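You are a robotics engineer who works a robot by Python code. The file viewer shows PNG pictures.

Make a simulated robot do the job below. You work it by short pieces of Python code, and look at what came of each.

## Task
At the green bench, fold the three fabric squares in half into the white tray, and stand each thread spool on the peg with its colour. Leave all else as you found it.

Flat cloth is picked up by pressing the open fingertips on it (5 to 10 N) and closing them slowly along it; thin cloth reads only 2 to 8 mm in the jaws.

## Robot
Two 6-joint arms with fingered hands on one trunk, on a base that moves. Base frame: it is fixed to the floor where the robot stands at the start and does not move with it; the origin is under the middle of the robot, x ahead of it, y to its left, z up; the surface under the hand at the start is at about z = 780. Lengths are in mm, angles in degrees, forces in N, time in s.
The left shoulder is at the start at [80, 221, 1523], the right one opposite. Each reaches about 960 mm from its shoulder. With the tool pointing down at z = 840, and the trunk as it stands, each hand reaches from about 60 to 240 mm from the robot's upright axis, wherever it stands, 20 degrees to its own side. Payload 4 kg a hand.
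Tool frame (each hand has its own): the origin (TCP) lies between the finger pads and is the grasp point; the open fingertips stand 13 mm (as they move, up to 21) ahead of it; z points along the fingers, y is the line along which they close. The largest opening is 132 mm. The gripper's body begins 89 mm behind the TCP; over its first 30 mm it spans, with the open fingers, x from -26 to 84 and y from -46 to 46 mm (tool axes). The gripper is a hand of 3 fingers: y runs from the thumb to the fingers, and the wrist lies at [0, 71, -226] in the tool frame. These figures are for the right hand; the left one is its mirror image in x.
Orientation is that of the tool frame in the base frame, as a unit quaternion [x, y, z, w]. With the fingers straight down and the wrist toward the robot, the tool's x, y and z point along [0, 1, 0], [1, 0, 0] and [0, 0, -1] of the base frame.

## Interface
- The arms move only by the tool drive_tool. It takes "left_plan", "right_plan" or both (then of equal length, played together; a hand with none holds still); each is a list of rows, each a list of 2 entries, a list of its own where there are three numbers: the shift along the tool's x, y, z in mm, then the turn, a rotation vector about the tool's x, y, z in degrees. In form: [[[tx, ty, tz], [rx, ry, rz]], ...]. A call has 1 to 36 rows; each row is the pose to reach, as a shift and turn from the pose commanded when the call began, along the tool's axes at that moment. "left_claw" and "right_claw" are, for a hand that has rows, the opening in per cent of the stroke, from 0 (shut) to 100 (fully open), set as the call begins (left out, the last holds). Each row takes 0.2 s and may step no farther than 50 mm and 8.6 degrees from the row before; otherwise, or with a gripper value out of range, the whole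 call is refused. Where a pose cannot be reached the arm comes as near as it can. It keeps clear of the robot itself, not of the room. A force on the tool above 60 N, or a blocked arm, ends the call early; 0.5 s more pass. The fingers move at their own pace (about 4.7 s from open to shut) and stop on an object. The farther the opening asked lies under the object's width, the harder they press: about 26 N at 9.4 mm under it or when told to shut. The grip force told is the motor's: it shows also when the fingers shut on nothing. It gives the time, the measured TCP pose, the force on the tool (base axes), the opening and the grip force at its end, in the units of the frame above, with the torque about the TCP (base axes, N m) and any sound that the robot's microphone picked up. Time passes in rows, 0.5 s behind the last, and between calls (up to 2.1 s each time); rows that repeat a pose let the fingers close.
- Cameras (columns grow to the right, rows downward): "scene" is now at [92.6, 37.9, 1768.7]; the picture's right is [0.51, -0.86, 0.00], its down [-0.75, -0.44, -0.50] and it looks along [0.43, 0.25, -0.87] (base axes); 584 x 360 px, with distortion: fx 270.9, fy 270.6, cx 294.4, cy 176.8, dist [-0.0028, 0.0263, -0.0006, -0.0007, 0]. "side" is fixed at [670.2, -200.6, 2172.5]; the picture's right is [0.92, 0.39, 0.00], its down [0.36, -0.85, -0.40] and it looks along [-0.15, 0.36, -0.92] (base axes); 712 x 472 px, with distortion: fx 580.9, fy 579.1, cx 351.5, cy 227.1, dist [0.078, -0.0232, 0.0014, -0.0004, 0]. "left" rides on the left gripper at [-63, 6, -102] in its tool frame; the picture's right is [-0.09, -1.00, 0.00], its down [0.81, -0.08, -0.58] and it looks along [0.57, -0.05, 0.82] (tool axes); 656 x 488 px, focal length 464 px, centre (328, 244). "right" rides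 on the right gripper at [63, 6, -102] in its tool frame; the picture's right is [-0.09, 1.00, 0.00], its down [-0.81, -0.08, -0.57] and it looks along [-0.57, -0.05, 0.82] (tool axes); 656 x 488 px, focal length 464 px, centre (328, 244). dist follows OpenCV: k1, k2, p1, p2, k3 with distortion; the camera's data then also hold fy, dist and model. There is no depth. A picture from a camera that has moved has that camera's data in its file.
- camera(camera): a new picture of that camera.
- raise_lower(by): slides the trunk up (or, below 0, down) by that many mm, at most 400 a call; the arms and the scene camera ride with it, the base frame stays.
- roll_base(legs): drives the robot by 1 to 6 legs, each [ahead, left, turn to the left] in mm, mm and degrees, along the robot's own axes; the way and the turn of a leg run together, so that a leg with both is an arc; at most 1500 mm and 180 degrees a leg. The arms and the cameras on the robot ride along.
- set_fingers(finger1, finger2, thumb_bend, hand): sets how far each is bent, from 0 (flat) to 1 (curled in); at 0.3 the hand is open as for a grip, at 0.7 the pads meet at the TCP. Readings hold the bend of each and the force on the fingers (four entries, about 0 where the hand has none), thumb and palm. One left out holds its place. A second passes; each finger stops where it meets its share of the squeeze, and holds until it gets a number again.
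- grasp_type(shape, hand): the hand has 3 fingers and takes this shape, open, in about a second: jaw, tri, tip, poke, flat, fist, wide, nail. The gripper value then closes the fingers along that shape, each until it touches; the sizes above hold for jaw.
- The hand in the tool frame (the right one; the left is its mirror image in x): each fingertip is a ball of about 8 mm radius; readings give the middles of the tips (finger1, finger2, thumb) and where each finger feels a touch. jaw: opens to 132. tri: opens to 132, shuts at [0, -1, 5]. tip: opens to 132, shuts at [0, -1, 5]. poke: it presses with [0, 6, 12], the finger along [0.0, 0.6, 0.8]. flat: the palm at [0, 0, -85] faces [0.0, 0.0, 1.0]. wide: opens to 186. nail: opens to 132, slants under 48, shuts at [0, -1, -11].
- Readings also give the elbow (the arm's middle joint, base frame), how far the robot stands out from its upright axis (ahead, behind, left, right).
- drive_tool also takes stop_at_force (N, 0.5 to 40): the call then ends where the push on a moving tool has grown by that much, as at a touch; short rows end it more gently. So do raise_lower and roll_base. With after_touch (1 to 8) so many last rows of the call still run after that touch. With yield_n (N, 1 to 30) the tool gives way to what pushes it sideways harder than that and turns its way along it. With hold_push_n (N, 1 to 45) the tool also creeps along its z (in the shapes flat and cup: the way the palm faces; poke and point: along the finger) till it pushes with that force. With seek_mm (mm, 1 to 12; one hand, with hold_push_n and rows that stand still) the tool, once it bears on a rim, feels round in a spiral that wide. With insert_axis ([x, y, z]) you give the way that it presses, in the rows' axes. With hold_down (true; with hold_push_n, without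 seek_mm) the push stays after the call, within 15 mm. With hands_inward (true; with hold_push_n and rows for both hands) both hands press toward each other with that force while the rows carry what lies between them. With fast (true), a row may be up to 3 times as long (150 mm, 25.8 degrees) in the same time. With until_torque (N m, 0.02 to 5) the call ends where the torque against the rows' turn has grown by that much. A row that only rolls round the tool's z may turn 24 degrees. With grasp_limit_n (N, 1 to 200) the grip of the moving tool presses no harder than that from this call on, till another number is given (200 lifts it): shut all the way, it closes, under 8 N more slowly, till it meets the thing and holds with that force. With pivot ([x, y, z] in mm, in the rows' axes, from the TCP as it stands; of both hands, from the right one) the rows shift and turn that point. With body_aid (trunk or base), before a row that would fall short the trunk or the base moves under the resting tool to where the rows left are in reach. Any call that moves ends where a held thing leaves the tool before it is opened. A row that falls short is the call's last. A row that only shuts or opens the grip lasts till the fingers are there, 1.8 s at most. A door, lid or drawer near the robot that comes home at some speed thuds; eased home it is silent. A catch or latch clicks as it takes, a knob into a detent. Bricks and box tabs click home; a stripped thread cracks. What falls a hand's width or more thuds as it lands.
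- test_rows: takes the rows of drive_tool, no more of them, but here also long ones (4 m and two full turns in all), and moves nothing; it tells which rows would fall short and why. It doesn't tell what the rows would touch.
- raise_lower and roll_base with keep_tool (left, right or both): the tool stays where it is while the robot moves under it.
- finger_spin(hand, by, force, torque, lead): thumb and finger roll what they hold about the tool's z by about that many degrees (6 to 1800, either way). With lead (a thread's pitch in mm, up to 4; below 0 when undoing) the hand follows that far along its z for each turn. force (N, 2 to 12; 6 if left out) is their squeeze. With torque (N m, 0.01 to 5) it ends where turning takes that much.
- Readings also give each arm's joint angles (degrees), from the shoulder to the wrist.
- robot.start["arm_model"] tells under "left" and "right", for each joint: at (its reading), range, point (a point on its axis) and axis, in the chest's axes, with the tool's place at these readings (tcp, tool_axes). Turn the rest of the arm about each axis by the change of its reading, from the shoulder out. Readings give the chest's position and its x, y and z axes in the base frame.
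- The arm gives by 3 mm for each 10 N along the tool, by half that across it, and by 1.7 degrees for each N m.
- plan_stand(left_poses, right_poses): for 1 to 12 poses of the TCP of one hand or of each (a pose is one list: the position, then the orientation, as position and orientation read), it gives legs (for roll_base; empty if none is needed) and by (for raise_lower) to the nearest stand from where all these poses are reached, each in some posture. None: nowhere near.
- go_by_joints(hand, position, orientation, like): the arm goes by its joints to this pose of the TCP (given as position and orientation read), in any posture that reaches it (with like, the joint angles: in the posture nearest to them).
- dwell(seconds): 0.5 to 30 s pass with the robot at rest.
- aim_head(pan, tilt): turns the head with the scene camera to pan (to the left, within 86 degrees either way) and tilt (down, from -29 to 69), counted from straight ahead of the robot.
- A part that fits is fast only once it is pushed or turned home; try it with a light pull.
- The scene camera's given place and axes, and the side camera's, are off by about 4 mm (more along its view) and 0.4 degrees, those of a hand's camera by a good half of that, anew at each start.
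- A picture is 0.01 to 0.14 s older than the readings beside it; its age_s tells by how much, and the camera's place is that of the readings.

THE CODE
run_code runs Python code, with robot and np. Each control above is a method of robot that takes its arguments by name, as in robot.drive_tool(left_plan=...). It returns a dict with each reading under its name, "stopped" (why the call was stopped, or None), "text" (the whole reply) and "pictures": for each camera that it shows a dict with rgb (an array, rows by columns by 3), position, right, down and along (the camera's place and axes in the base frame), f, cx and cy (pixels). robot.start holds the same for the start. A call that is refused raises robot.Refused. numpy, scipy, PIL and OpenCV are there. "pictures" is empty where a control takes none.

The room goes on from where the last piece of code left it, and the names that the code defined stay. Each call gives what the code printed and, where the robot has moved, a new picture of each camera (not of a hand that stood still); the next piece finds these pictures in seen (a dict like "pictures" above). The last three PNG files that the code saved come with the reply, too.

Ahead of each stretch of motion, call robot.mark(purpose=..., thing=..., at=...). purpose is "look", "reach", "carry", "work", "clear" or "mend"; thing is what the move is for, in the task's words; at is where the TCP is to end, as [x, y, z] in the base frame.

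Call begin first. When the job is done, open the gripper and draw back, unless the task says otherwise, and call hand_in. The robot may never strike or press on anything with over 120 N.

Request:
begin()

```text
The code runs in /workdir/runs/start0.
clock: 0.0
left_position: [253.4, 740.5, 986.0]
left_orientation: [0.707, 0.707, -0.001, 0.0]
left_force: [0.0, 0.0, 0.0]
left_ft_torque: [0.0, 0.0, 0.0]
left_gripper_width: 132.0
left_finger_force: 0.0
left_shape: jaw
left_bend: [0.3, 0.3, 0.3]
left_finger forces: [0.0, 0.0, 0.0, 0.0, 0.0, 0.1]
left_fingertips: [[-12.0, 73.8, 4.9], [12.2, 74.4, 4.7], [-0.1, -75.5, 4.2]]
left_joint angles: [65.0, 31.2, 0.0, 63.7, -38.1, -109.6, -73.5]
left_elbow: [176.0, 426.0, 1222.0]
right_position: [566.5, 38.3, 942.8]
right_orientation: [0.707, 0.707, -0.001, 0.0]
right_force: [0.0, 0.0, 0.0]
right_ft_torque: [0.0, 0.0, 0.0]
right_gripper_width: 132.0
right_finger_force: 0.0
right_shape: jaw
right_bend: [0.3, 0.3, 0.3]
right_finger forces: [0.0, 0.1, 0.1, 0.1, 0.1, 0.0]
right_fingertips: [[13.0, 74.3, 4.5], [-12.0, 73.4, 4.6], [0.2, -75.3, 4.2]]
right_joint angles: [-24.9, 43.0, 0.0, 35.5, 17.3, -114.8, 26.9]
right_elbow: [337.0, -102.0, 1275.0]
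trunk travel left (down, up): [-776.0, 64.0]
robot x, y, heading: [-1.0, -1.3, -0.0]
stands out: [700.0, 290.0, 790.0, 310.0]
chest position: [3.8, 3.2, 1523.1]
chest axes: [[1.0, 0.0, -0.0025], [0.0, 1.0, -0.0021], [0.0025, 0.0021, 1.0]]
head pan, tilt: [30.4, 59.8]
at 0 s; pictures: scene, right, left, side
```

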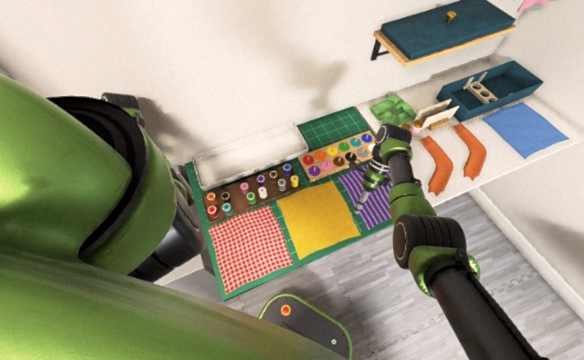

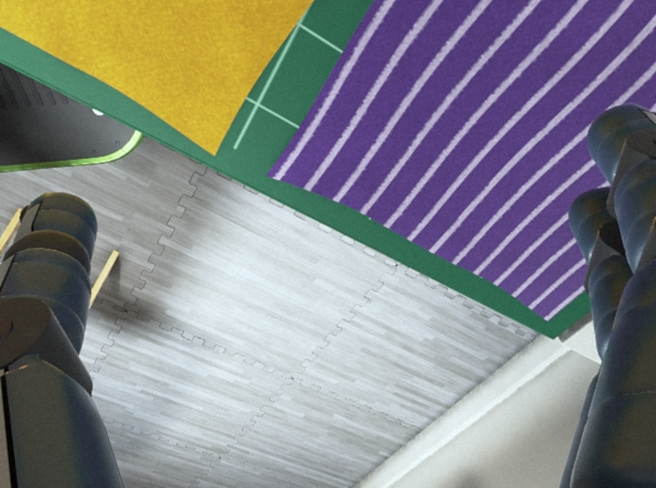

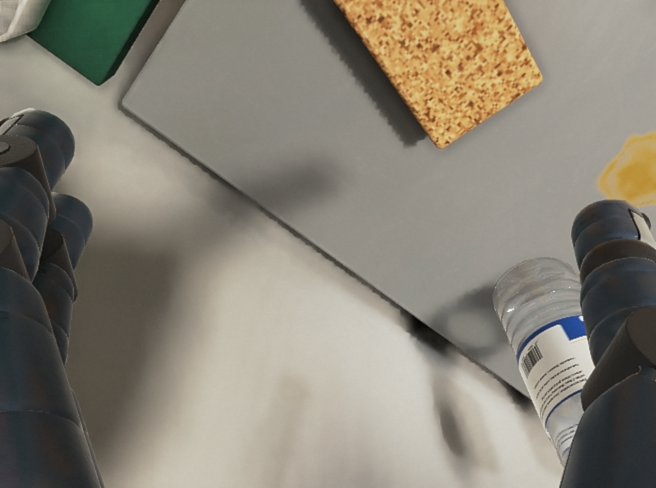

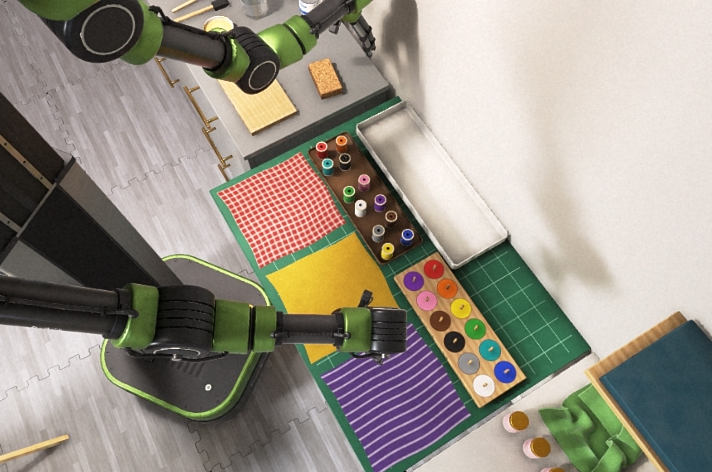

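```python
import numpy as np, cv2, json
from PIL import Image
st=robot.start
print(st.keys())
for k,v in st.items():
    if k not in('pictures',): print(k, v if k!='text' else '')
for k,p in st['pictures'].items():
    print(k,{a:(b if a!='rgb' else b.shape) for a,b in p.items()})
def up(rgb,box,s,name):
    x0,y0,x1,y1=box
    im=Image.fromarray(rgb[y0:y1,x0:x1]).resize(((x1-x0)*s,(y1-y0)*s),Image.BICUBIC)
    im.save(name)
up(st['pictures']['side']['rgb'],(190,80,610,472),3,'side0.png')
up(st['pictures']['scene']['rgb'],(170,90,430,310),5,'scene0.png')
```

```text
dict_keys(['stopped', 'text', 'clock', 'left_position', 'left_orientation', 'left_force', 'left_ft_torque', 'left_gripper_width', 'left_finger_force', 'left_shape', 'left_bend', 'left_finger forces', 'left_fingertips', 'left_joint angles', 'left_elbow', 'right_position', 'right_orientation', 'right_force', 'right_ft_torque', 'right_gripper_width', 'right_finger_force', 'right_shape', 'right_bend', 'right_finger forces', 'right_fingertips', 'right_joint angles', 'right_elbow', 'trunk travel left (down, up)', 'robot x, y, heading', 'stands out', 'chest position', 'chest axes', 'head pan, tilt', 'pictures', 'arm_model'])
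stopped None
text 
clock 0.0
left_position [253.4, 740.5, 986.0]
left_orientation [0.707, 0.707, -0.001, 0.0]
left_force [0.0, 0.0, 0.0]
left_ft_torque [0.0, 0.0, 0.0]
left_gripper_width 132.0
left_finger_force 0.0
left_shape jaw
left_bend [0.3, 0.3, 0.3]
left_finger forces [0.0, 0.0, 0.0, 0.0, 0.0, 0.1]
left_fingertips [[-12.0, 73.8, 4.9], [12.2, 74.4, 4.7], [-0.1, -75.5, 4.2]]
left_joint angles [65.0, 31.2, 0.0, 63.7, -38.1, -109.6, -73.5]
left_elbow [176.0, 426.0, 1222.0]
right_position [566.5, 38.3, 942.8]
right_orientation [0.707, 0.707, -0.001, 0.0]
right_force [0.0, 0.0, 0.0]
right_ft_torque [0.0, 0.0, 0.0]
right_gripper_width 132.0
right_finger_force 0.0
right_shape jaw
right_bend [0.3, 0.3, 0.3]
right_finger forces [0.0, 0.1, 0.1, 0.1, 0.1, 0.0]
right_fingertips [[13.0, 74.3, 4.5], [-12.0, 73.4, 4.6], [0.2, -75.3, 4.2]]
right_joint angles [-24.9, 43.0, 0.0, 35.5, 17.3, -114.8, 26.9]
right_elbow [337.0, -102.0, 1275.0]
trunk travel left (down, up) [-776.0, 64.0]
robot x, y, heading [-1.0, -1.3, -0.0]
stands out [700.0, 290.0, 790.0, 310.0]
chest position [3.8, 3.2, 1523.1]
chest axes [[1.0, 0.0, -0.0025], [0.0, 1.0, -0.0021], [0.0025, 0.0021, 1.0]]
head pan, tilt [30.4, 59.8]
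arm_model {'left': {'at': [65.0, 31.24, 0.0, 63.71, -38.14, -109.63, -73.46], 'range': [[-107.0, 107.0], [-66.0, 124.0], [0.0, 0.0], [2.0, 147.0], [-164.0, 164.0], [-115.0, 115.0], [-172.0, 172.0]], 'point': [[75.9, 217.4, 104.4], [76.2, 217.6, 0.8], [101.1, 270.7, -95.2], [172.8, 423.9, -299.5], [220.4, 525.7, -327.5], [318.2, 735.7, -306.7], [273.5, 735.8, -360.5]], 'axis': [[-0.0025, -0.0021, 1.0], [0.9063, -0.4226, 0.0014], [0.0, 0.0, 0.0], [0.9063, -0.4226, 0.0014], [-0.4208, -0.9027, -0.0893], [0.7369, -0.2828, -0.614], [0.6396, -0.0021, 0.7687]], 'slides': [False, False, False, False, False, False, False], 'tcp': [248.5, 736.3, -532.6], 'tool_axes': [[-0.0001, 1.0, 0.0029], [1.0, 0.0001, 0.0041], [0.0041, 0.0029, -1.0]]}, 'right': {'at': [-24.86, 43.04, 0.0, 35.54, 17.31, -114.81, 26.94], 'range': [[-107.0, 107.0], [-66.0, 124.0], [0.0, 0.0], [2.0, 147.0], [-164.0, 164.0], [-115.0, 115.0], [-172.0, 172.0]], 'point': [[75.9, -224.3, 103.5], [76.2, -224.1, -0.1], [146.0, -191.6, -82.1], [334.2, -104.3, -247.4], [424.8, -62.2, -306.0], [631.8, 33.7, -351.3], [586.9, 33.8, -405.1]], 'axis': [[0.0025, 0.0021, -1.0], [0.4204, -0.9073, -0.0009], [0.0, 0.0, 0.0], [0.4204, -0.9073, -0.0009], [0.8899, 0.4125, -0.195], [0.3486, -0.8904, -0.2927], [-0.6405, 0.0017, -0.7679]], 'slides': [False, False, False, False, False, False, False], 'tcp': [561.7, 34.3, -577.2], 'tool_axes': [[-0.0008, 1.0, 0.0028], [1.0, 0.0008, 0.0029], [0.0029, 0.0028, -1.0]]}}
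scene {'position': array([  92.6,   37.9, 1768.7]), 'right': array([ 5.062e-01, -8.624e-01,  6.000e-04]), 'down': array([-0.7466, -0.4386, -0.5002]), 'along': array([ 0.4316,  0.2528, -0.8659]), 'f': 270.9, 'cx': 294.4, 'cy': 176.8, 'fy': 270.6, 'dist': array([-0.0028,  0.0263, -0.0006, -0.0007,  0.    ]), 'model': 'radial', 'age_s': 0.02, 'rgb': (360, 584, 3)}
right {'position': array([ 572.8,  102.4, 1044.4]), 'right': array([ 0.9959, -0.0907, -0.0025]), 'down': array([-0.0727, -0.8138,  0.5766]), 'along': array([-0.0544, -0.574 , -0.8169]), 'f': 464.3, 'cx': 328.0, 'cy': 244.0, 'age_s': 0.039, 'rgb': (488, 656, 3)}
left {'position': array([ 259. ,  677.3, 1088.4]), 'right': array([-0.9956, -0.0941,  0.0014]), 'down': array([-0.0763,  0.8155,  0.5738]), 'along': array([-0.0552,  0.5711, -0.819 ]), 'f': 464.3, 'cx': 328.0, 'cy': 244.0, 'age_s': 0.023, 'rgb': (488, 656, 3)}
side {'position': array([ 670.2, -200.6, 2172.5]), 'right': array([0.9219, 0.3874, 0.    ]), 'down': array([ 0.3559, -0.8468, -0.3952]), 'along': array([-0.1531,  0.3643, -0.9186]), 'f': 580.9, 'cx': 351.5, 'cy': 227.1, 'fy': 579.1, 'dist': array([ 0.078 , -0.0232,  0.0014, -0.0004,  0.    ]), 'model': 'radial', 'age_s': 0.06, 'rgb': (472, 712, 3)}
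at 0 s; pictures: side0.png, scene0.png
```

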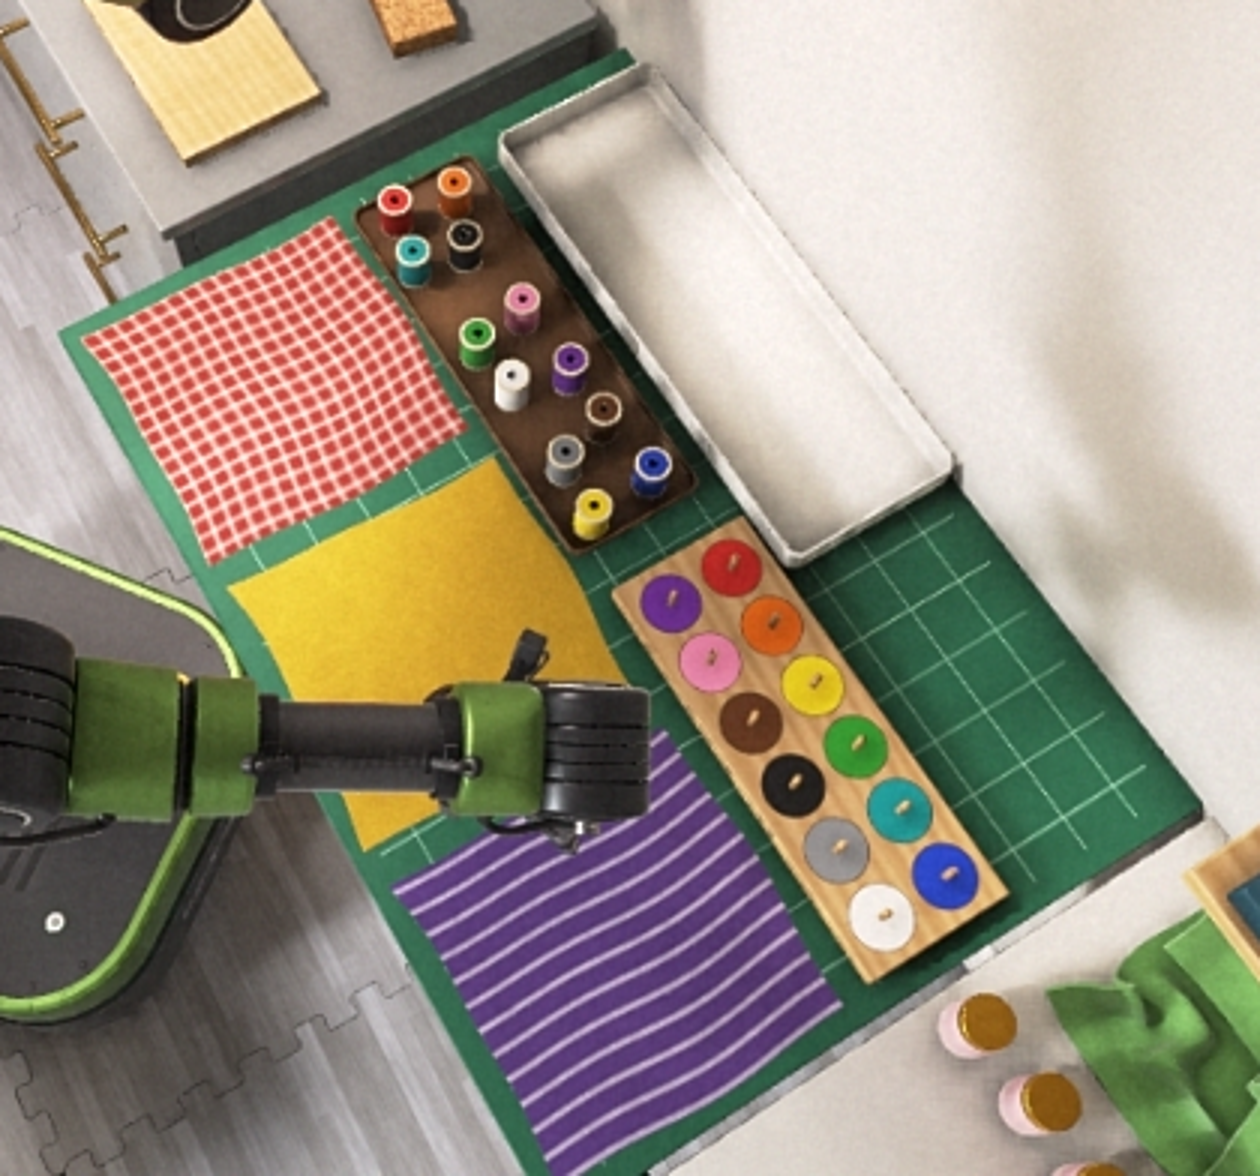

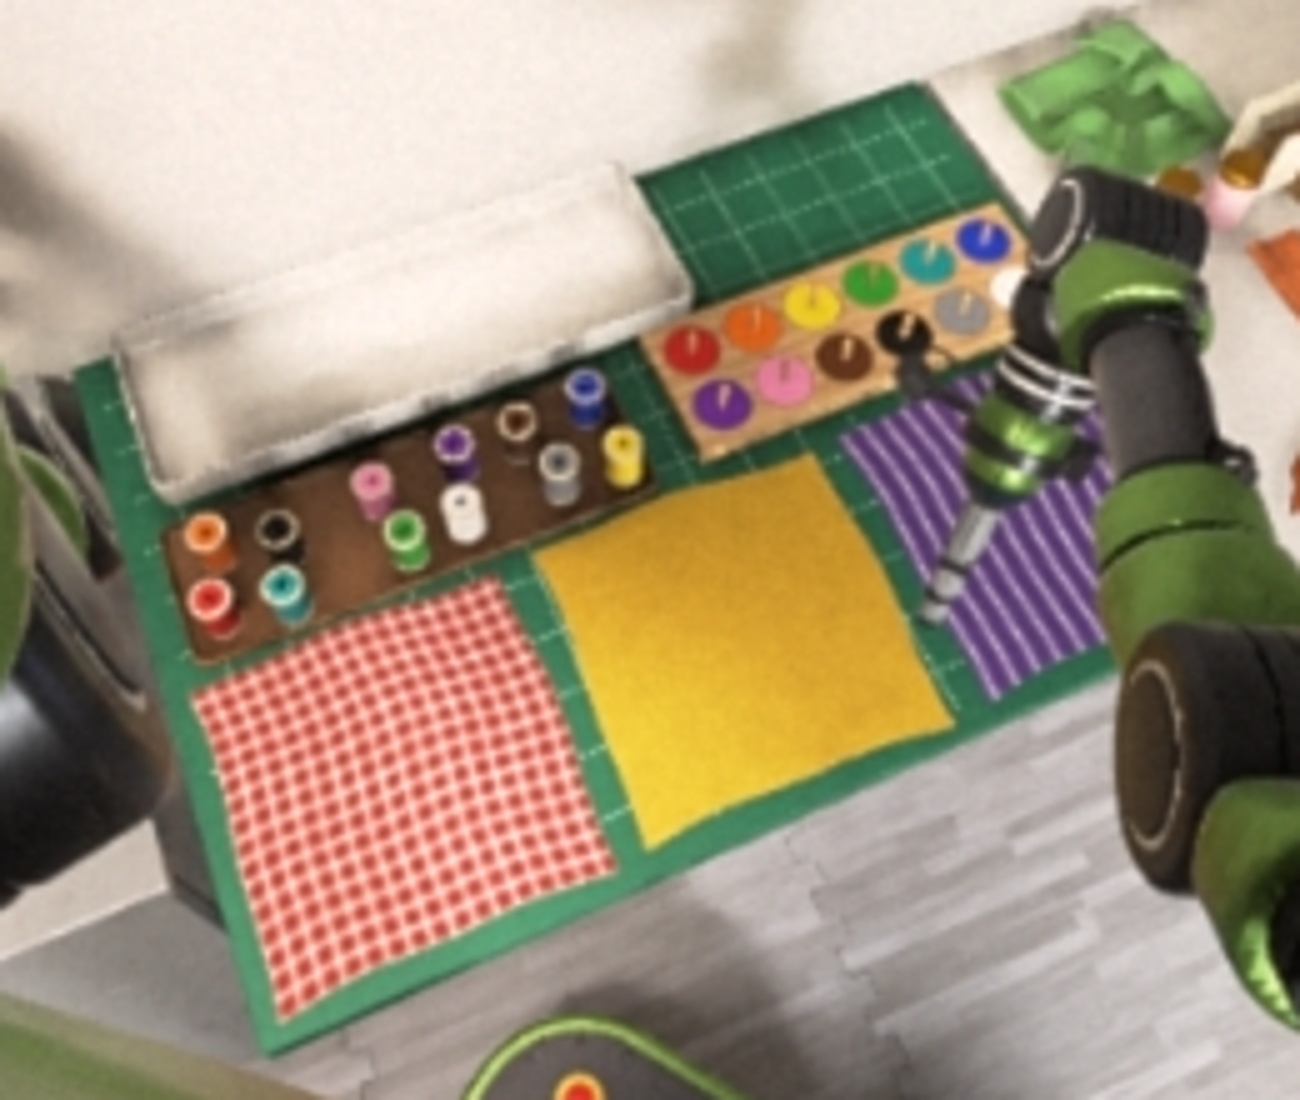

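```python
from scipy.spatial.transform import Rotation as Rot
def Kmat(c): return np.array([[c['f'],0,c['cx']],[0,c.get('fy',c['f']),c['cy']],[0,0,1.]])
def Rc(c):
    R=np.array([c['right'],c['down'],c['along']],float)
    U,_,V=np.linalg.svd(R); return U@V
def proj(c,P):
    P=np.atleast_2d(np.array(P,float))
    X=(P-c['position'])@Rc(c).T
    x=X[:,0]/X[:,2]; y=X[:,1]/X[:,2]
    d=c.get('dist')
    if d is not None:
        k1,k2,p1,p2,k3=d; r2=x*x+y*y; rad=1+k1*r2+k2*r2**2+k3*r2**3
        x,y=x*rad+2*p1*x*y+p2*(r2+2*x*x), y*rad+p1*(r2+2*y*y)+2*p2*x*y
    return np.stack([c['f']*x+c['cx'],c.get('fy',c['f'])*y+c['cy']],1)
def ray(c,uv):
    uv=np.atleast_2d(np.array(uv,float))
    d=c.get('dist')
    n=cv2.undistortPoints(uv.reshape(-1,1,2),Kmat(c),None if d is None else np.array(d)).reshape(-1,2)
    v=np.c_[n,np.ones(len(n))]@Rc(c)
    return v/np.linalg.norm(v,axis=1)[:,None]
def onz(c,uv,z):
    v=ray(c,uv); t=(z-c['position'][2])/v[:,2]
    return c['position']+v*t[:,None]
def tri(obs):
    A=np.zeros((3,3));b=np.zeros(3)
    for c,uv in obs:
        v=ray(c,uv)[0];M=np.eye(3)-np.outer(v,v);A+=M;b+=M@c['position']
    P=np.linalg.solve(A,b)
    return P,[np.round(proj(c,P)[0]-uv,1) for c,uv in obs]
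S0=st['pictures']['side'];C0=st['pictures']['scene'];R0=st['pictures']['right'];L0=st['pictures']['left']
sd=lambda u,v:np.array([190+(u+.5)/3-.5,80+(v+.5)/3-.5])
sc=lambda u,v:np.array([170+(u+.5)/5-.5,90+(v+.5)/5-.5])
pts={'benchFL':((60,332),(272,1055)),'redFL':((81,337),(280,1022)),'redFR':((211,566),(616,868)),'redBL':((332,216),(192,695)),'redBR':((468,428),(494,575)),
'yelFL':((228,586),(648,852)),'yelBL':((493,457),(531,550)),'yelFR':((363,852),(955,724)),'purFL':((392,888),(995,702)),
'dpurple':((671,604),(722,404)),'dred':((731,567),(692,350)),'dblue':((945,875),(983,241)),'dgrey':((836,849),(963,312)),
'sred':((394,201),(211,598)),'sorange':((454,182),(205,533)),'syellow':((593,505),(623,442)),'sblue':((652,464),(585,387)),'sgreen':((477,334),(404,528)),
'benchBR':((1200,808),(918,82)),'trayFR':((792,555),(690,290)),'trayBR':((952,460),(615,163)),'trayFL':((502,135),(165,500)),'trayBL':((645,65),(115,335))}
for k,(a,b) in pts.items():
    P,e=tri([(S0,sd(*a)),(C0,sc(*b))]); print(k,np.round(P,1),e)
print(tri([(S0,sd(363,852)),(R0,np.array([216,155.]))]))
print(tri([(S0,sd(392,888)),(R0,np.array([268,176.]))]))
```

```text
benchFL [ 58.2 287.4 806.3] [array([-1.6,  2.1]), array([-1.4, -1.7])]
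redFL [ 75.8 294.  802. ] [array([-1.1,  1.4]), array([-0.9, -1.1])]
redFR [273.4 151.3 796.5] [array([-0.5,  0.6]), array([-0.4, -0.4])]
redBL [223.1 495.8 789.2] [array([-0.9,  1.8]), array([-1.1, -1. ])]
redBR [420.3 351.  790. ] [array([-0.6,  1. ]), array([-0.6, -0.5])]
yelFL [294.4 138.8 798.8] [array([-0.9,  1.1]), array([-0.7, -0.8])]
yelBL [451.5 334.6 793.7] [array([-0.3,  0.5]), array([-0.2, -0.2])]
yelFR [487.9 -12.9 799.5] [array([-0.2,  0.2]), array([-0.1, -0.1])]
purFL [519.2 -30.5 799.1] [array([-0.6,  0.7]), array([-0.4, -0.4])]
dpurple [638.5 264.4 809.9] [array([-0.2,  0.4]), array([-0.2, -0.2])]
dred [672.8 312.5 810.6] [array([-0.4,  0.7]), array([-0.3, -0.3])]
dblue [905.  143.3 811.4] [array([-0. ,  0.1]), array([-0., -0.])]
dgrey [822.8 128.2 813.9] [array([-0.2,  0.2]), array([-0.1, -0.1])]
sred [282.5 508.8 836.2] [array([-0.6,  1.4]), array([-0.9, -0.7])]
sorange [323.1 548.8 833.2] [array([-0.6,  1.5]), array([-0.9, -0.7])]
syellow [550.9 308.5 840.1] [array([-0.3,  0.6]), array([-0.3, -0.3])]
sblue [582.2 363.1 835.2] [array([-0.4,  0.7]), array([-0.4, -0.3])]
sgreen [401.9 416.  838.6] [array([-0.5,  1. ]), array([-0.5, -0.5])]
benchBR [1075.7  278.   787.9] [array([ 0.1, -0.2]), array([0.1, 0.1])]
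trayFR [715.2 337.3 827.1] [array([-0.,  0.]), array([-0., -0.])]
trayBR [810.6 469.9 820.8] [array([-0.3,  0.7]), array([-0.3, -0.3])]
trayFL [337.7 618.4 806.4] [array([-1.6,  4.1]), array([-2.4, -1.9])]
trayBL [433.7 741.  819.5] [array([-0.5,  1.6]), array([-0.9, -0.7])]
(array([488.75714843, -10.53061383, 778.40622722]), [array([1.1, 1. ]), array([-5.9, -0.7])])
(array([520.28929422, -26.59391129, 781.77144755]), [array([0.8, 0.5]), array([-3.6,  0.1])])
at 0 s; pictures: none, as the robot has not moved
```

```python
for k in ['benchFL','redFL','yelFL','yelFR','purFL']:
    a,b=pts[k]; print(k,onz(S0,sd(*a),780).round(1),onz(C0,sc(*b),780).round(1))
# front edge of the bench from the right hand camera and side
e=onz(R0,[(0,64),(555,338)],780); print(e, np.degrees(np.arctan2(*(e[1]-e[0])[[1,0]])))
e=onz(S0,[sd(60,332),sd(552,1175)],780); print(e, np.degrees(np.arctan2(*(e[1]-e[0])[[1,0]])))
TH=np.radians(-36.3)
def setframe(th):
    global U,V,B
    U=np.array([np.cos(th),np.sin(th),0]);V=np.array([-np.sin(th),np.cos(th),0]);B=np.array([U,V,[0,0,1]]).T
setframe(TH)
def W(u,v=None,z=None):
    p=np.array(u,float) if v is None else np.array([u,v,z],float)
    return p@B.T
def Bn(P): return np.array(P,float)@B
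def ortho(c,z,u0,u1,v0,v1,s,name=None,grid=50):
    us=np.arange(u0,u1,1/s);vs=np.arange(v1,v0,-1/s)
    uu,vv=np.meshgrid(us,vs)
    P=W(np.c_[uu.ravel(),vv.ravel(),np.full(uu.size,z)])
    p=proj(c,P).astype(np.float32)
    behind=((P-c['position'])@Rc(c)[2])<=1
    p[behind]=-10
    im=cv2.remap(c['rgb'],p[:,0].reshape(uu.shape),p[:,1].reshape(uu.shape),cv2.INTER_CUBIC)
    raw=im.copy()
    if grid:
        for u in range(int(np.ceil(u0/grid)*grid),int(u1),grid):
            x=int((u-u0)*s);cv2.line(im,(x,0),(x,10),(0,0,255),1);cv2.putText(im,str(u),(x-12,22),0,0.4,(0,0,255),1)
            for v in range(int(np.ceil(v0/grid)*grid),int(v1),grid):
                cv2.drawMarker(im,(x,int((v1-v)*s)),(0,255,255),cv2.MARKER_CROSS,5,1)
        for v in range(int(np.ceil(v0/grid)*grid),int(v1),grid):
            y=int((v1-v)*s);cv2.putText(im,str(v),(0,y+4),0,0.4,(0,0,255),1)
    if name: Image.fromarray(im).save(name)
    return raw
ortho(S0,780,-300,850,100,1000,1.2,'o_side.png');ortho(C0,780,-300,850,100,1000,1.2,'o_scene.png');
```

```text
benchFL [[ 47.5 304.  780. ]] [[ 55.5 287.1 780. ]]
redFL [[ 66.9 306.7 780. ]] [[ 74.4 295.1 780. ]]
yelFL [[290.1 146.9 780. ]] [[297.1 137.3 780. ]]
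yelFR [[485.6  -9.7 780. ]] [[495.6 -14.6 780. ]]
purFL [[517.9 -26.  780. ]] [[526.9 -33.8 780. ]]
[[ 387.06511924   52.90162454  780.        ]
 [ 730.27272    -192.7770018   780.        ]] -35.596260184381
[[  47.48737274  303.95075321  780.        ]
 [ 708.24742504 -165.98518634  780.        ]] -35.42063286727206
at 0 s; pictures: o_side.png, o_scene.png
```

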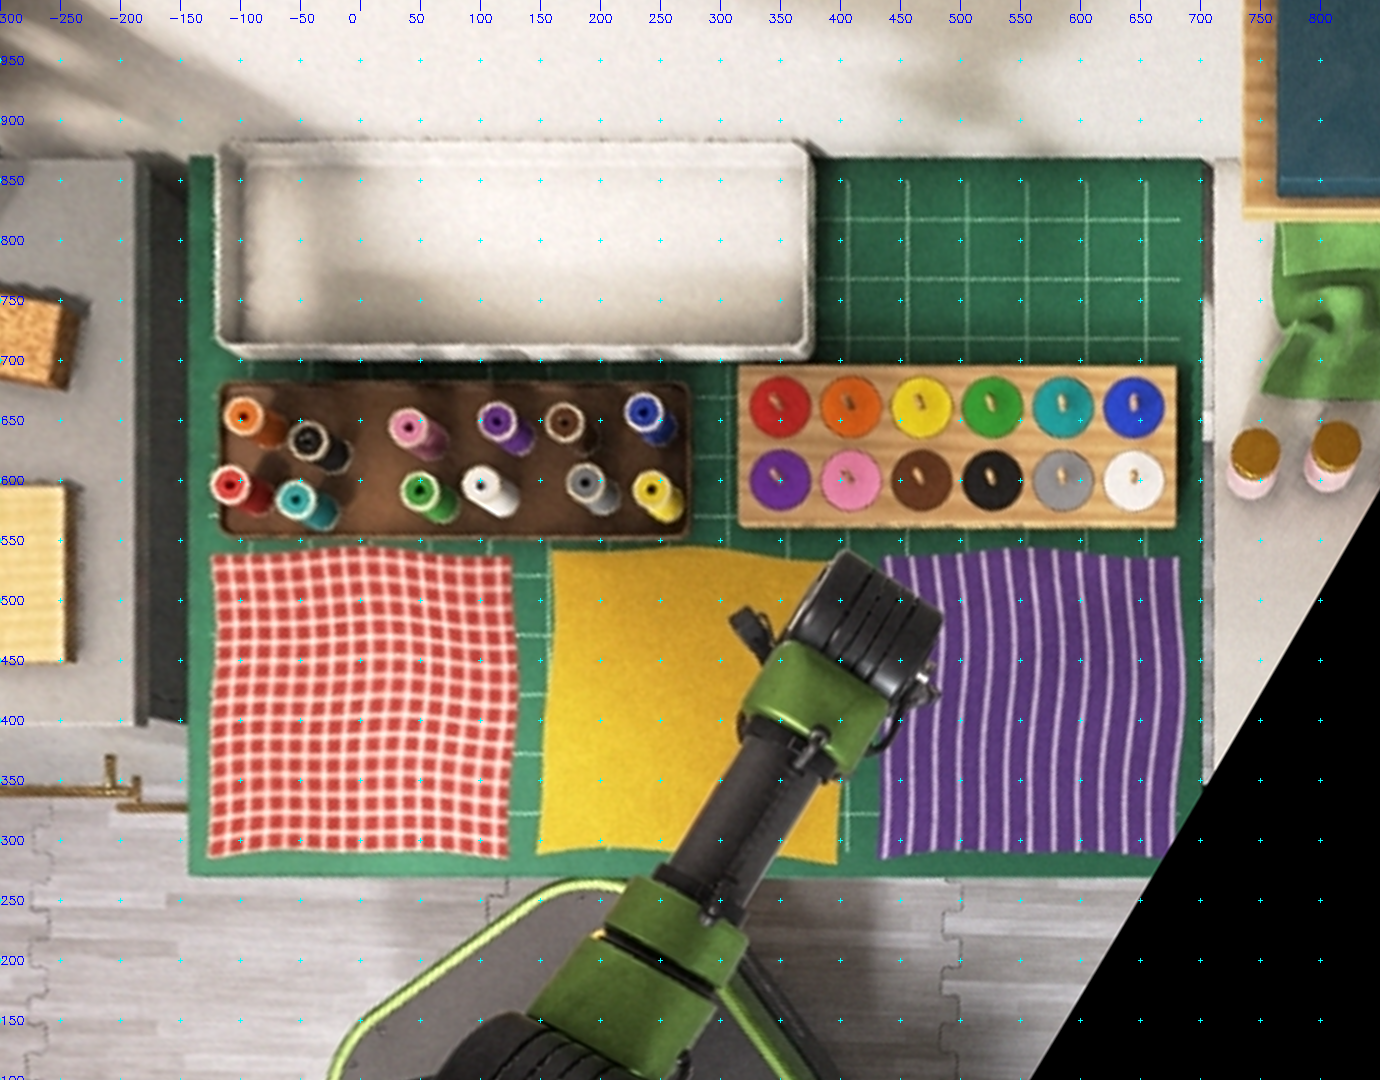

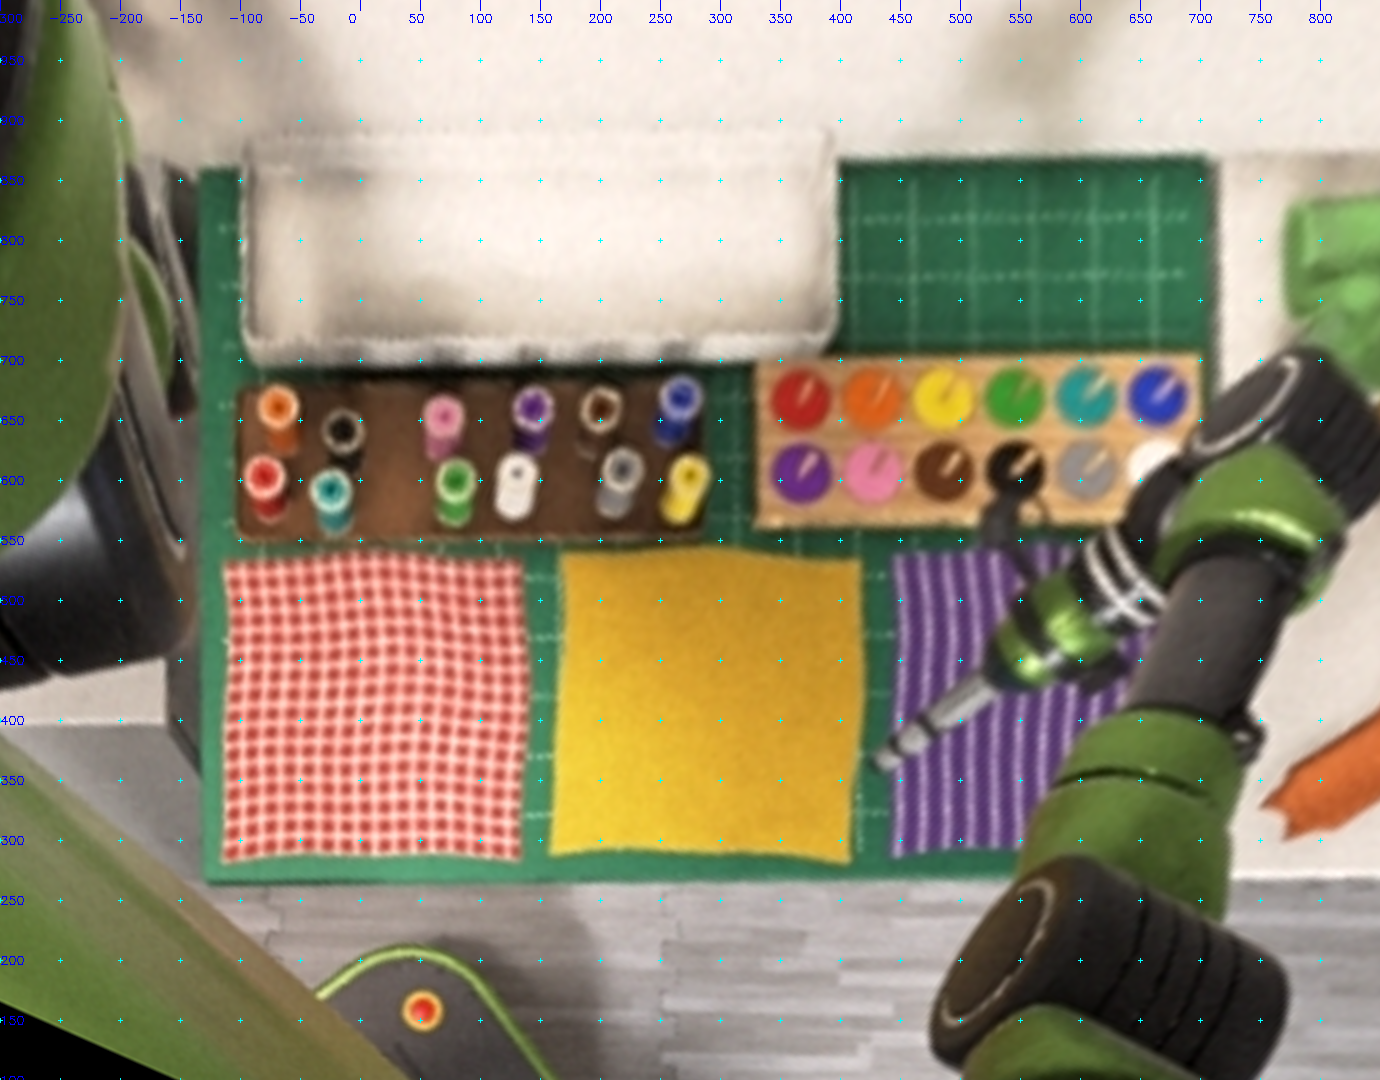

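```python
setframe(np.radians(-36.1))
P,e=tri([(S0,np.array([208,387.])),(C0,np.array([333.5,341.5]))]);print('dot',P,e)
zb=P[2]
print('base outline side',onz(S0,[(101,352),(103,380),(150,402),(205,417),(228,405),(250,355),(269,310),(262,287),(180,256),(163,260)],zb).round(0))
print('base outline scene',onz(C0,[(259,318),(270,298),(283,293),(297,296),(345,326),(353,345)],zb).round(0))
# cabinet
P,e=tri([(S0,sd(591,12)),(L0,np.array([121,103.]))]);print('cab back corner',Bn(P),e)
P,e=tri([(S0,sd(625,47)),(L0,np.array([99,84.]))]);print('bench back corner',Bn(P),e)
up(S0['rgb'],(0,0,420,300),3,'a.png'); up(S0['rgb'],(0,200,420,472),3,'b.png'); up(C0['rgb'],(330,0,584,240),4,'c.png')
```

```text
dot [ 157.49129066 -132.72071195  305.12985627] [array([-0.7,  0.6]), array([-0.3, -0.5])]
base outline side [[-203. -162.  305.]
 [-149. -233.  305.]
 [  18. -236.  305.]
 [ 193. -211.  305.]
 [ 241. -154.  305.]
 [ 234.    6.  305.]
 [ 224.  161.  305.]
 [ 168.  223.  305.]
 [-137.  215.  305.]
 [-183.  181.  305.]]
base outline scene [[  62.  215.  305.]
 [ 162.  218.  305.]
 [ 214.  174.  305.]
 [ 237.  107.  305.]
 [ 240. -154.  305.]
 [ 190. -218.  305.]]
cab back corner [-159.33258636  841.06839569  830.11380131] [array([-0.3,  0.3]), array([-1.1,  2. ])]
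bench back corner [-137.03685073  867.2404592   781.69785211] [array([-0.7,  0.7]), array([-2.3,  3.9])]
at 0 s; pictures: a.png, b.png, c.png
```

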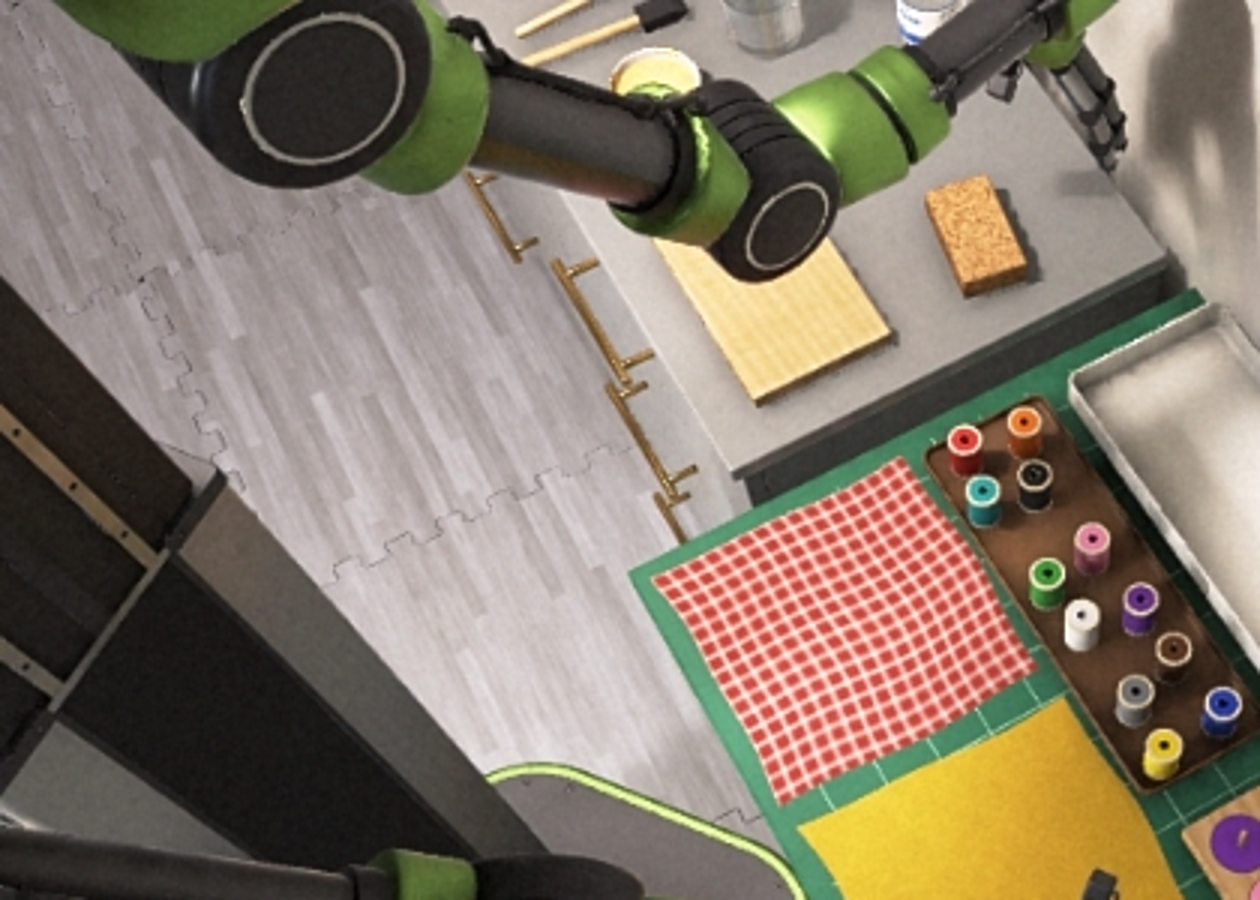

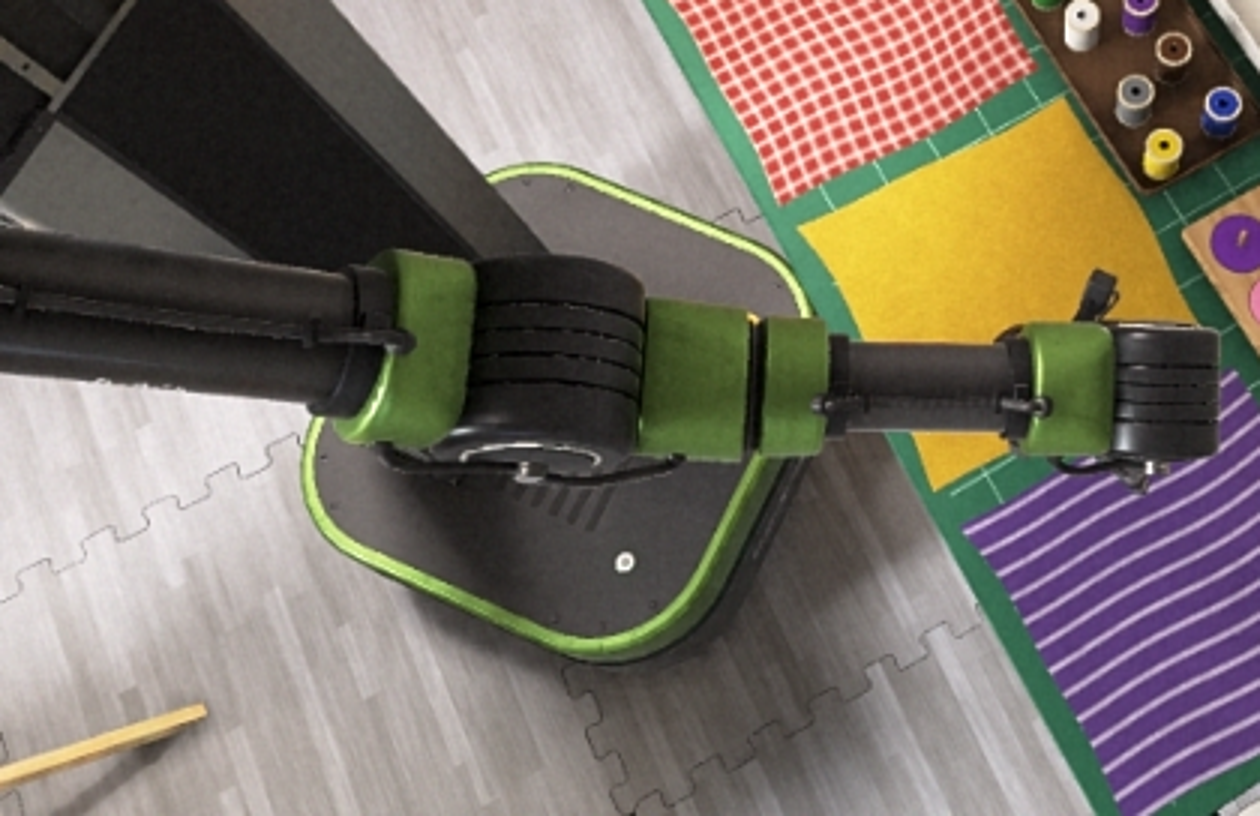

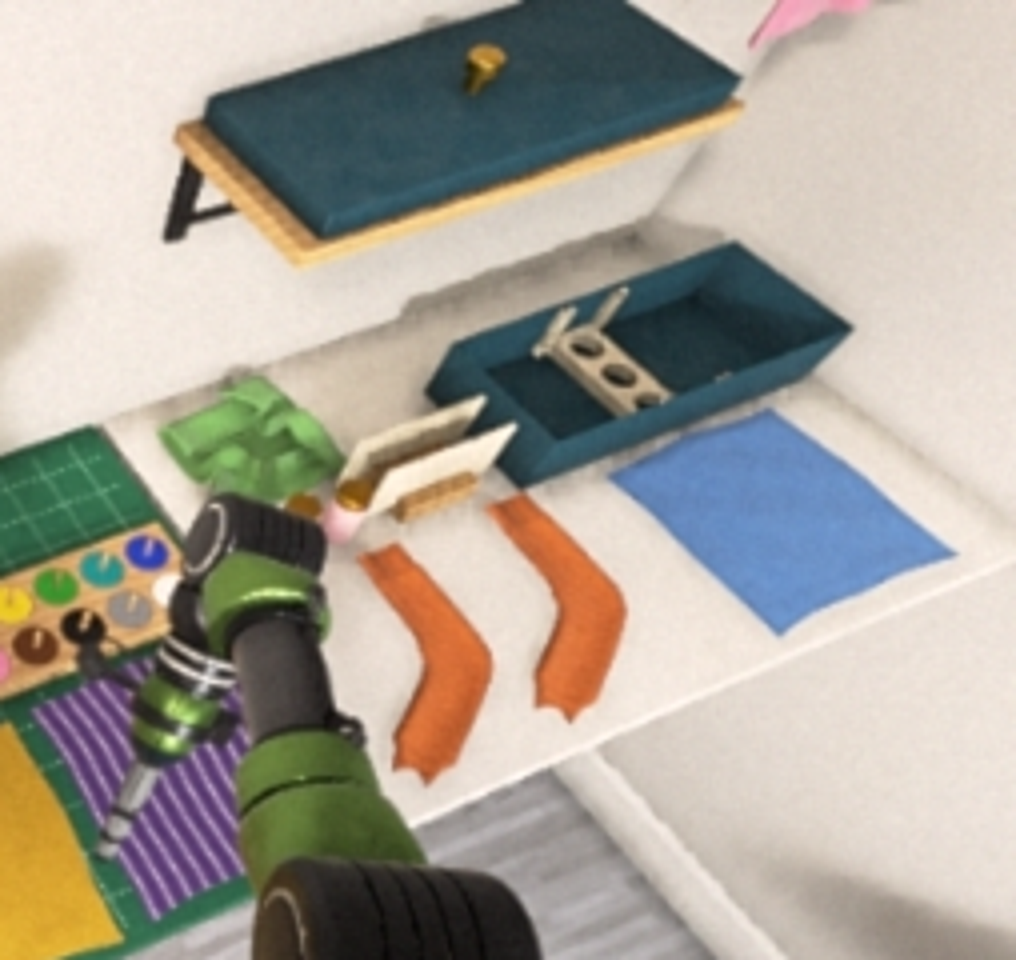

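```python
P,e=tri([(S0,np.array([586,371.])),(C0,np.array([330+299/4,259/4]))]);print('shelf front-left',Bn(P),e)
P,e=tri([(S0,np.array([679,311.])),(C0,np.array([330+176/4,127/4]))]);print('shelf back-left',Bn(P),e)
AM=st['arm_model']
from scipy.optimize import least_squares
JI=[0,1,3,4,5,6]
def fk(hand,q,full=False):
    m=AM[hand];R=np.eye(3);t=np.zeros(3);ptsj=[]
    for i in range(7):
        p=np.array(m['point'][i]);ptsj.append(R@p+t)
        if i==2: continue
        a=np.array(m['axis'][i]);a=a/np.linalg.norm(a)
        Ri=Rot.from_rotvec(a*np.radians(q[i]-m['at'][i])).as_matrix()
        t=t+R@(p-Ri@p);R=R@Ri
    T=np.array(m['tool_axes']).T
    return (R@np.array(m['tcp'])+t,R@T,ptsj) if full else (R@np.array(m['tcp'])+t,R@T)
def wrap(a): return (a+180)%360-180
def ik(hand,p,R,q0,bounded=False):
    def f(x):
        q=np.zeros(7);q[JI]=x
        pp,RR=fk(hand,q)
        return np.r_[pp-p,200*Rot.from_matrix(R.T@RR).as_rotvec()]
    r=least_squares(f,np.array(q0,float)[JI],method='lm')
    q=np.zeros(7);q[JI]=r.x
    return q,np.linalg.norm(r.fun)
def margin(hand,q):
    rg=np.array(AM[hand]['range'])[JI];x=np.array(q)[JI]
    return np.minimum(x-rg[:,0],rg[:,1]-x).min()
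# tool orientation in bench axes: yaw = turn of tool y from +v to the left, tilt = fingers lean toward the wall
def Rb(yaw=0,tilt=0,side=0):
    R0=np.array([[-1,0,0],[0,1,0],[0,0,-1.]]).T
    return Rot.from_euler('y',side,degrees=True).as_matrix()@Rot.from_euler('x',tilt,degrees=True).as_matrix()@Rot.from_euler('z',yaw,degrees=True).as_matrix()@R0
def chest(u0,v0,z0,hd=0):
    # chest frame in bench axes; hd = turn to the left from facing the wall
    Rch=Rot.from_euler('z',90+hd,degrees=True).as_matrix()
    return np.array([u0,v0,z0],float),Rch
def ikb(hand,ch,p,R,q0):
    return ik(hand,ch[1].T@(np.array(p,float)-ch[0]),ch[1].T@R,q0)
np.set_printoptions(suppress=True,precision=1,linewidth=160)
for hand in('left','right'):
    q=AM[hand]['at'];p,R,pj=fk(hand,q,True);print(hand,np.linalg.norm(pj[3]-pj[1]),np.linalg.norm(pj[5]-pj[3]),R.T@(pj[5]-p),R.T@np.array(AM[hand]['axis'][6])*100)
ch=chest(250,60,1400)
for yaw,tilt,p in [(0,0,(360,413,790)),(0,0,(640,413,790)),(0,0,(90,413,790)),(0,35,(240,845,910)),(0,20,(240,720,810)),(180,0,(360,413,790)),(180,0,(640,413,790)),(180,0,(90,413,790)),(180,35,(240,845,910)),(180,20,(240,720,810))]:
    for q0 in ([0,40,0,50,0,-100,0],) if yaw==0 else ([0,40,0,50,0,-40,180],[0,40,0,50,180,40,0]):
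        q,e=ikb('right',ch,p,Rb(yaw,tilt),q0);print(yaw,tilt,p,q,round(e,1),round(margin('right',wrap(q)),1))
```

```text
shelf front-left [ 717.99302004  663.86523213 1155.68292945] [array([ 0.6, -1. ]), array([0.4, 0.4])]
shelf back-left [ 719.59824441  867.62932968 1157.31311324] [array([ 0. , -0.1]), array([0., 0.])]
left 376.92352009393096 344.1107961107876 [   0.    70.6 -225.6] [  0.   64.3 -76.6]
right 376.92615987750173 344.1002324904765 [  -0.    70.8 -225.7] [  0.  -64.3  76.6]
0 0 (360, 413, 790) [ -18.1   -2.6    0.    97.5   15.6 -132.5   24.8] 0.0 -17.5
0 0 (640, 413, 790) [  25.7    0.4    0.    94.2  -21.5 -129.8  -34.3] 0.0 -14.8
0 0 (90, 413, 790) [ -47.9   22.2    0.    65.3  391.4 -113.6  413.9] 0.0 1.4
0 35 (240, 845, 910) [-20.1  62.6   0.   12.1   1.7 -78.5  19.6] 5.6 10.1
0 20 (240, 720, 810) [-22.2  46.1   0.   29.3   7.4 -94.2  21.5] 0.0 20.8
180 0 (360, 413, 790) [-28.9 -22.6   0.  114.9 -21.5 -58.1 214.7] 0.0 26.7
180 0 (360, 413, 790) [-28.9 -22.6   0.  114.9 158.5  58.1  34.7] 0.0 5.5
180 0 (640, 413, 790) [ 39.1 -17.9   0.  111.6  26.8 -63.4 135.3] 0.0 35.4
180 0 (640, 413, 790) [ 39.1 -17.9   0.  111.6 206.8  63.4 -44.8] 0.0 10.8
180 0 (90, 413, 790) [-61.8   8.2   0.   84.8 -35.9 -74.9 245.7] 0.0 40.1
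180 0 (90, 413, 790) [-61.8   8.2   0.   84.8 144.1  74.9  65.7] 0.0 19.9
180 35 (240, 845, 910) [-24.1  31.8   0.   56.4 -59.4 -27.3 242.9] 0.0 54.4
180 35 (240, 845, 910) [-24.1  31.8   0.   56.4 120.6  27.3  62.9] 0.0 43.4
180 20 (240, 720, 810) [-28.   19.1   0.   66.9 -42.2 -37.2 230.7] 0.0 42.7
180 20 (240, 720, 810) [-28.   19.1   0.   66.9 137.8  37.2  50.7] 0.0 26.2
at 0 s; pictures: none, as the robot has not moved
```

```python
from scipy.spatial.transform import Slerp
from scipy.interpolate import PchipInterpolator
last=dict(st); LOG=[]
def upd(r,tag=''):
    global last
    last={**last,**{k:v for k,v in r.items()}}
    LOG.append((tag,r)); return r
def poseW(h): return np.array(last[h+'_position'],float),Rot.from_quat(last[h+'_orientation']).as_matrix()
def poseB(h):
    p,R=poseW(h);return B.T@p,B.T@R
def rows_from(p0,R0,poses):
    return [[[round(float(x),2) for x in R0.T@(p-p0)],[round(float(x),3) for x in np.degrees(Rot.from_matrix(R0.T@R).as_rotvec())]] for p,R in poses]
def ang(Ra,Rb_): return np.degrees(np.linalg.norm(Rot.from_matrix(Ra.T@Rb_).as_rotvec()))
def steps(p0,R0,poses):
    a=[(p0,R0)]+list(poses)
    return max(np.linalg.norm(a[i+1][0]-a[i][0]) for i in range(len(poses))),max(ang(a[i][1],a[i+1][1]) for i in range(len(poses)))
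def ease(n,a=0.2,b=0.2):
    t=(np.arange(200*n)+.5)/(200*n);v=np.minimum(1,np.minimum(t/max(a,1e-6)+.15,(1-t)/max(b,1e-6)+.15))
    s=np.cumsum(v);s/=s[-1];return s[199::200]
def chestW():
    return np.array(last['chest position'],float),np.array(last['chest axes'],float).T
def chestB():
    p,R=chestW();return B.T@p,B.T@R
def check(h,poses,ch=None,q0=None,show=0):
    ch=ch or chestB();q=np.array(last[h+'_joint angles'] if q0 is None else q0,float);out=[];worst=999;we=0
    for p,R in poses:
        q,e=ikb(h,ch,p,R,q);out.append(q);worst=min(worst,margin(h,q));we=max(we,e)
        if show: print(p,q,round(e,1))
    return round(worst,1),round(we,1),out
def brief(r,hands=('left','right')):
    print('stopped:',r.get('stopped'),'t',r.get('clock'),'base',r.get('robot x, y, heading'),'chest z',r.get('chest position',[0,0,0])[2])
    for h in hands:
        if h+'_position' not in r: continue
        p,R=poseB(h)
        print(h,p,'z',np.round(R[:,2]*100),'yaw',round(np.degrees(np.arctan2(-R[0,1],R[1,1])),1),'F',Bn(r[h+'_force']),'w',r[h+'_gripper_width'],'grip',r[h+'_finger_force'],'q',r[h+'_joint angles'])
    for k in r:
        if 'sound' in k or 'heard' in k: print(k,r[k])
# first move, in the robot's own axes (it then turns 53.9 deg to face the bench)
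def RW(yaw): return Rot.from_euler('z',yaw,degrees=True).as_matrix()@np.array([[0,1,0],[1,0,0],[0,0,-1.]]).T
n=26;s=ease(n,.15,.15)
pl,Rl=poseW('left');pr,Rr=poseW('right')
zt=1075
tl=np.array([413,112,zt]);tr=np.array([413,-88,zt])
def bez(P,t):
    P=[np.array(p,float) for p in P]
    while len(P)>1: P=[a*(1-t)+b*t for a,b in zip(P[:-1],P[1:])]
    return P[0]
PL=[(bez([pl,[330,600,1060],[430,380,zt],tl],t),RW(-180*t)) for t in s]
PR=[(bez([pr,[560,-120,980],[450,-200,zt],tr],t),RW(180*t)) for t in s]
print(steps(pl,Rl,PL),steps(pr,Rr,PR))
for h,PP in(('left',PL),('right',PR)):
    w,e,qs=check(h,PP,chestW());print(h,w,e);print(np.array(qs)[::3])
r=robot.test_rows(left_plan=rows_from(pl,Rl,PL),right_plan=rows_from(pr,Rr,PR));print(r['text'])
```

```text
(np.float64(33.101786238937464), np.float64(7.764561248368928)) (np.float64(19.467607318671803), np.float64(7.764561248368928))
left 5.9 0.0
[[  64.3   30.7    0.    64.6  -38.6 -109.1  -74.9]
 [  59.1   22.3    0.    81.3  -41.4 -107.3  -90.7]
 [  51.6   13.1    0.    98.2  -41.1 -103.1 -107.7]
 [  42.8    5.1    0.   111.5  -37.8  -98.6 -121.4]
 [  32.3   -1.9    0.   121.6  -33.   -94.7 -132.6]
 [  20.    -7.4    0.   128.8  -27.9  -91.3 -141.6]
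 [   5.8  -10.8    0.   132.9  -23.1  -88.6 -148.8]
 [  -9.5  -11.4    0.   133.9  -18.6  -86.6 -155.3]
 [ -21.2   -9.7    0.   132.5  -14.8  -85.3 -160.5]]
right -16.2 0.0
[[ -24.7   43.7    0.    34.3   15.8 -114.9   24.4]
 [ -23.1   37.2    0.    48.3    2.4 -125.5    3.7]
 [ -21.9   28.8    0.    65.9  -18.2 -131.2  -29. ]
 [ -21.5   20.6    0.    82.5  -35.3 -127.9  -61.2]
 [ -21.4   12.6    0.    97.7  -43.2 -119.1  -87.4]
 [ -21.8    5.2    0.   110.9  -42.7 -108.7 -108.5]
 [ -22.6   -1.2    0.   121.3  -36.5  -99.1 -126.9]
 [ -24.2   -5.8    0.   128.2  -26.7  -91.3 -143.8]
 [ -26.5   -7.7    0.   130.7  -18.   -86.8 -156.2]]
right hand would fall short: row 2, 3, 4, 5, 6, 7, 8, 9, 10, 11, 12, 13, 14, 15, 16, 17, 18, 19, 20, 21, 22, 23, 24, 25, 26 (row 2: joint 5 at its end (1 is at the shoulder); short by 12.0 mm and 4.0 degrees; another posture of the arm reaches the last pose; with body_aid the robot looks for a place from which the rows are in reach)
left fingertips at the last pose, as now bent (base frame): [[338.0, 123.0, 1071.0], [338.0, 99.0, 1071.0], [487.0, 111.0, 1072.0]]
right fingertips at the last pose, as now bent (base frame): [[337.0, -102.0, 1071.0], [337.0, -78.0, 1071.0], [486.0, -89.0, 1072.0]]
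at 0 s; pictures: scene, side
```

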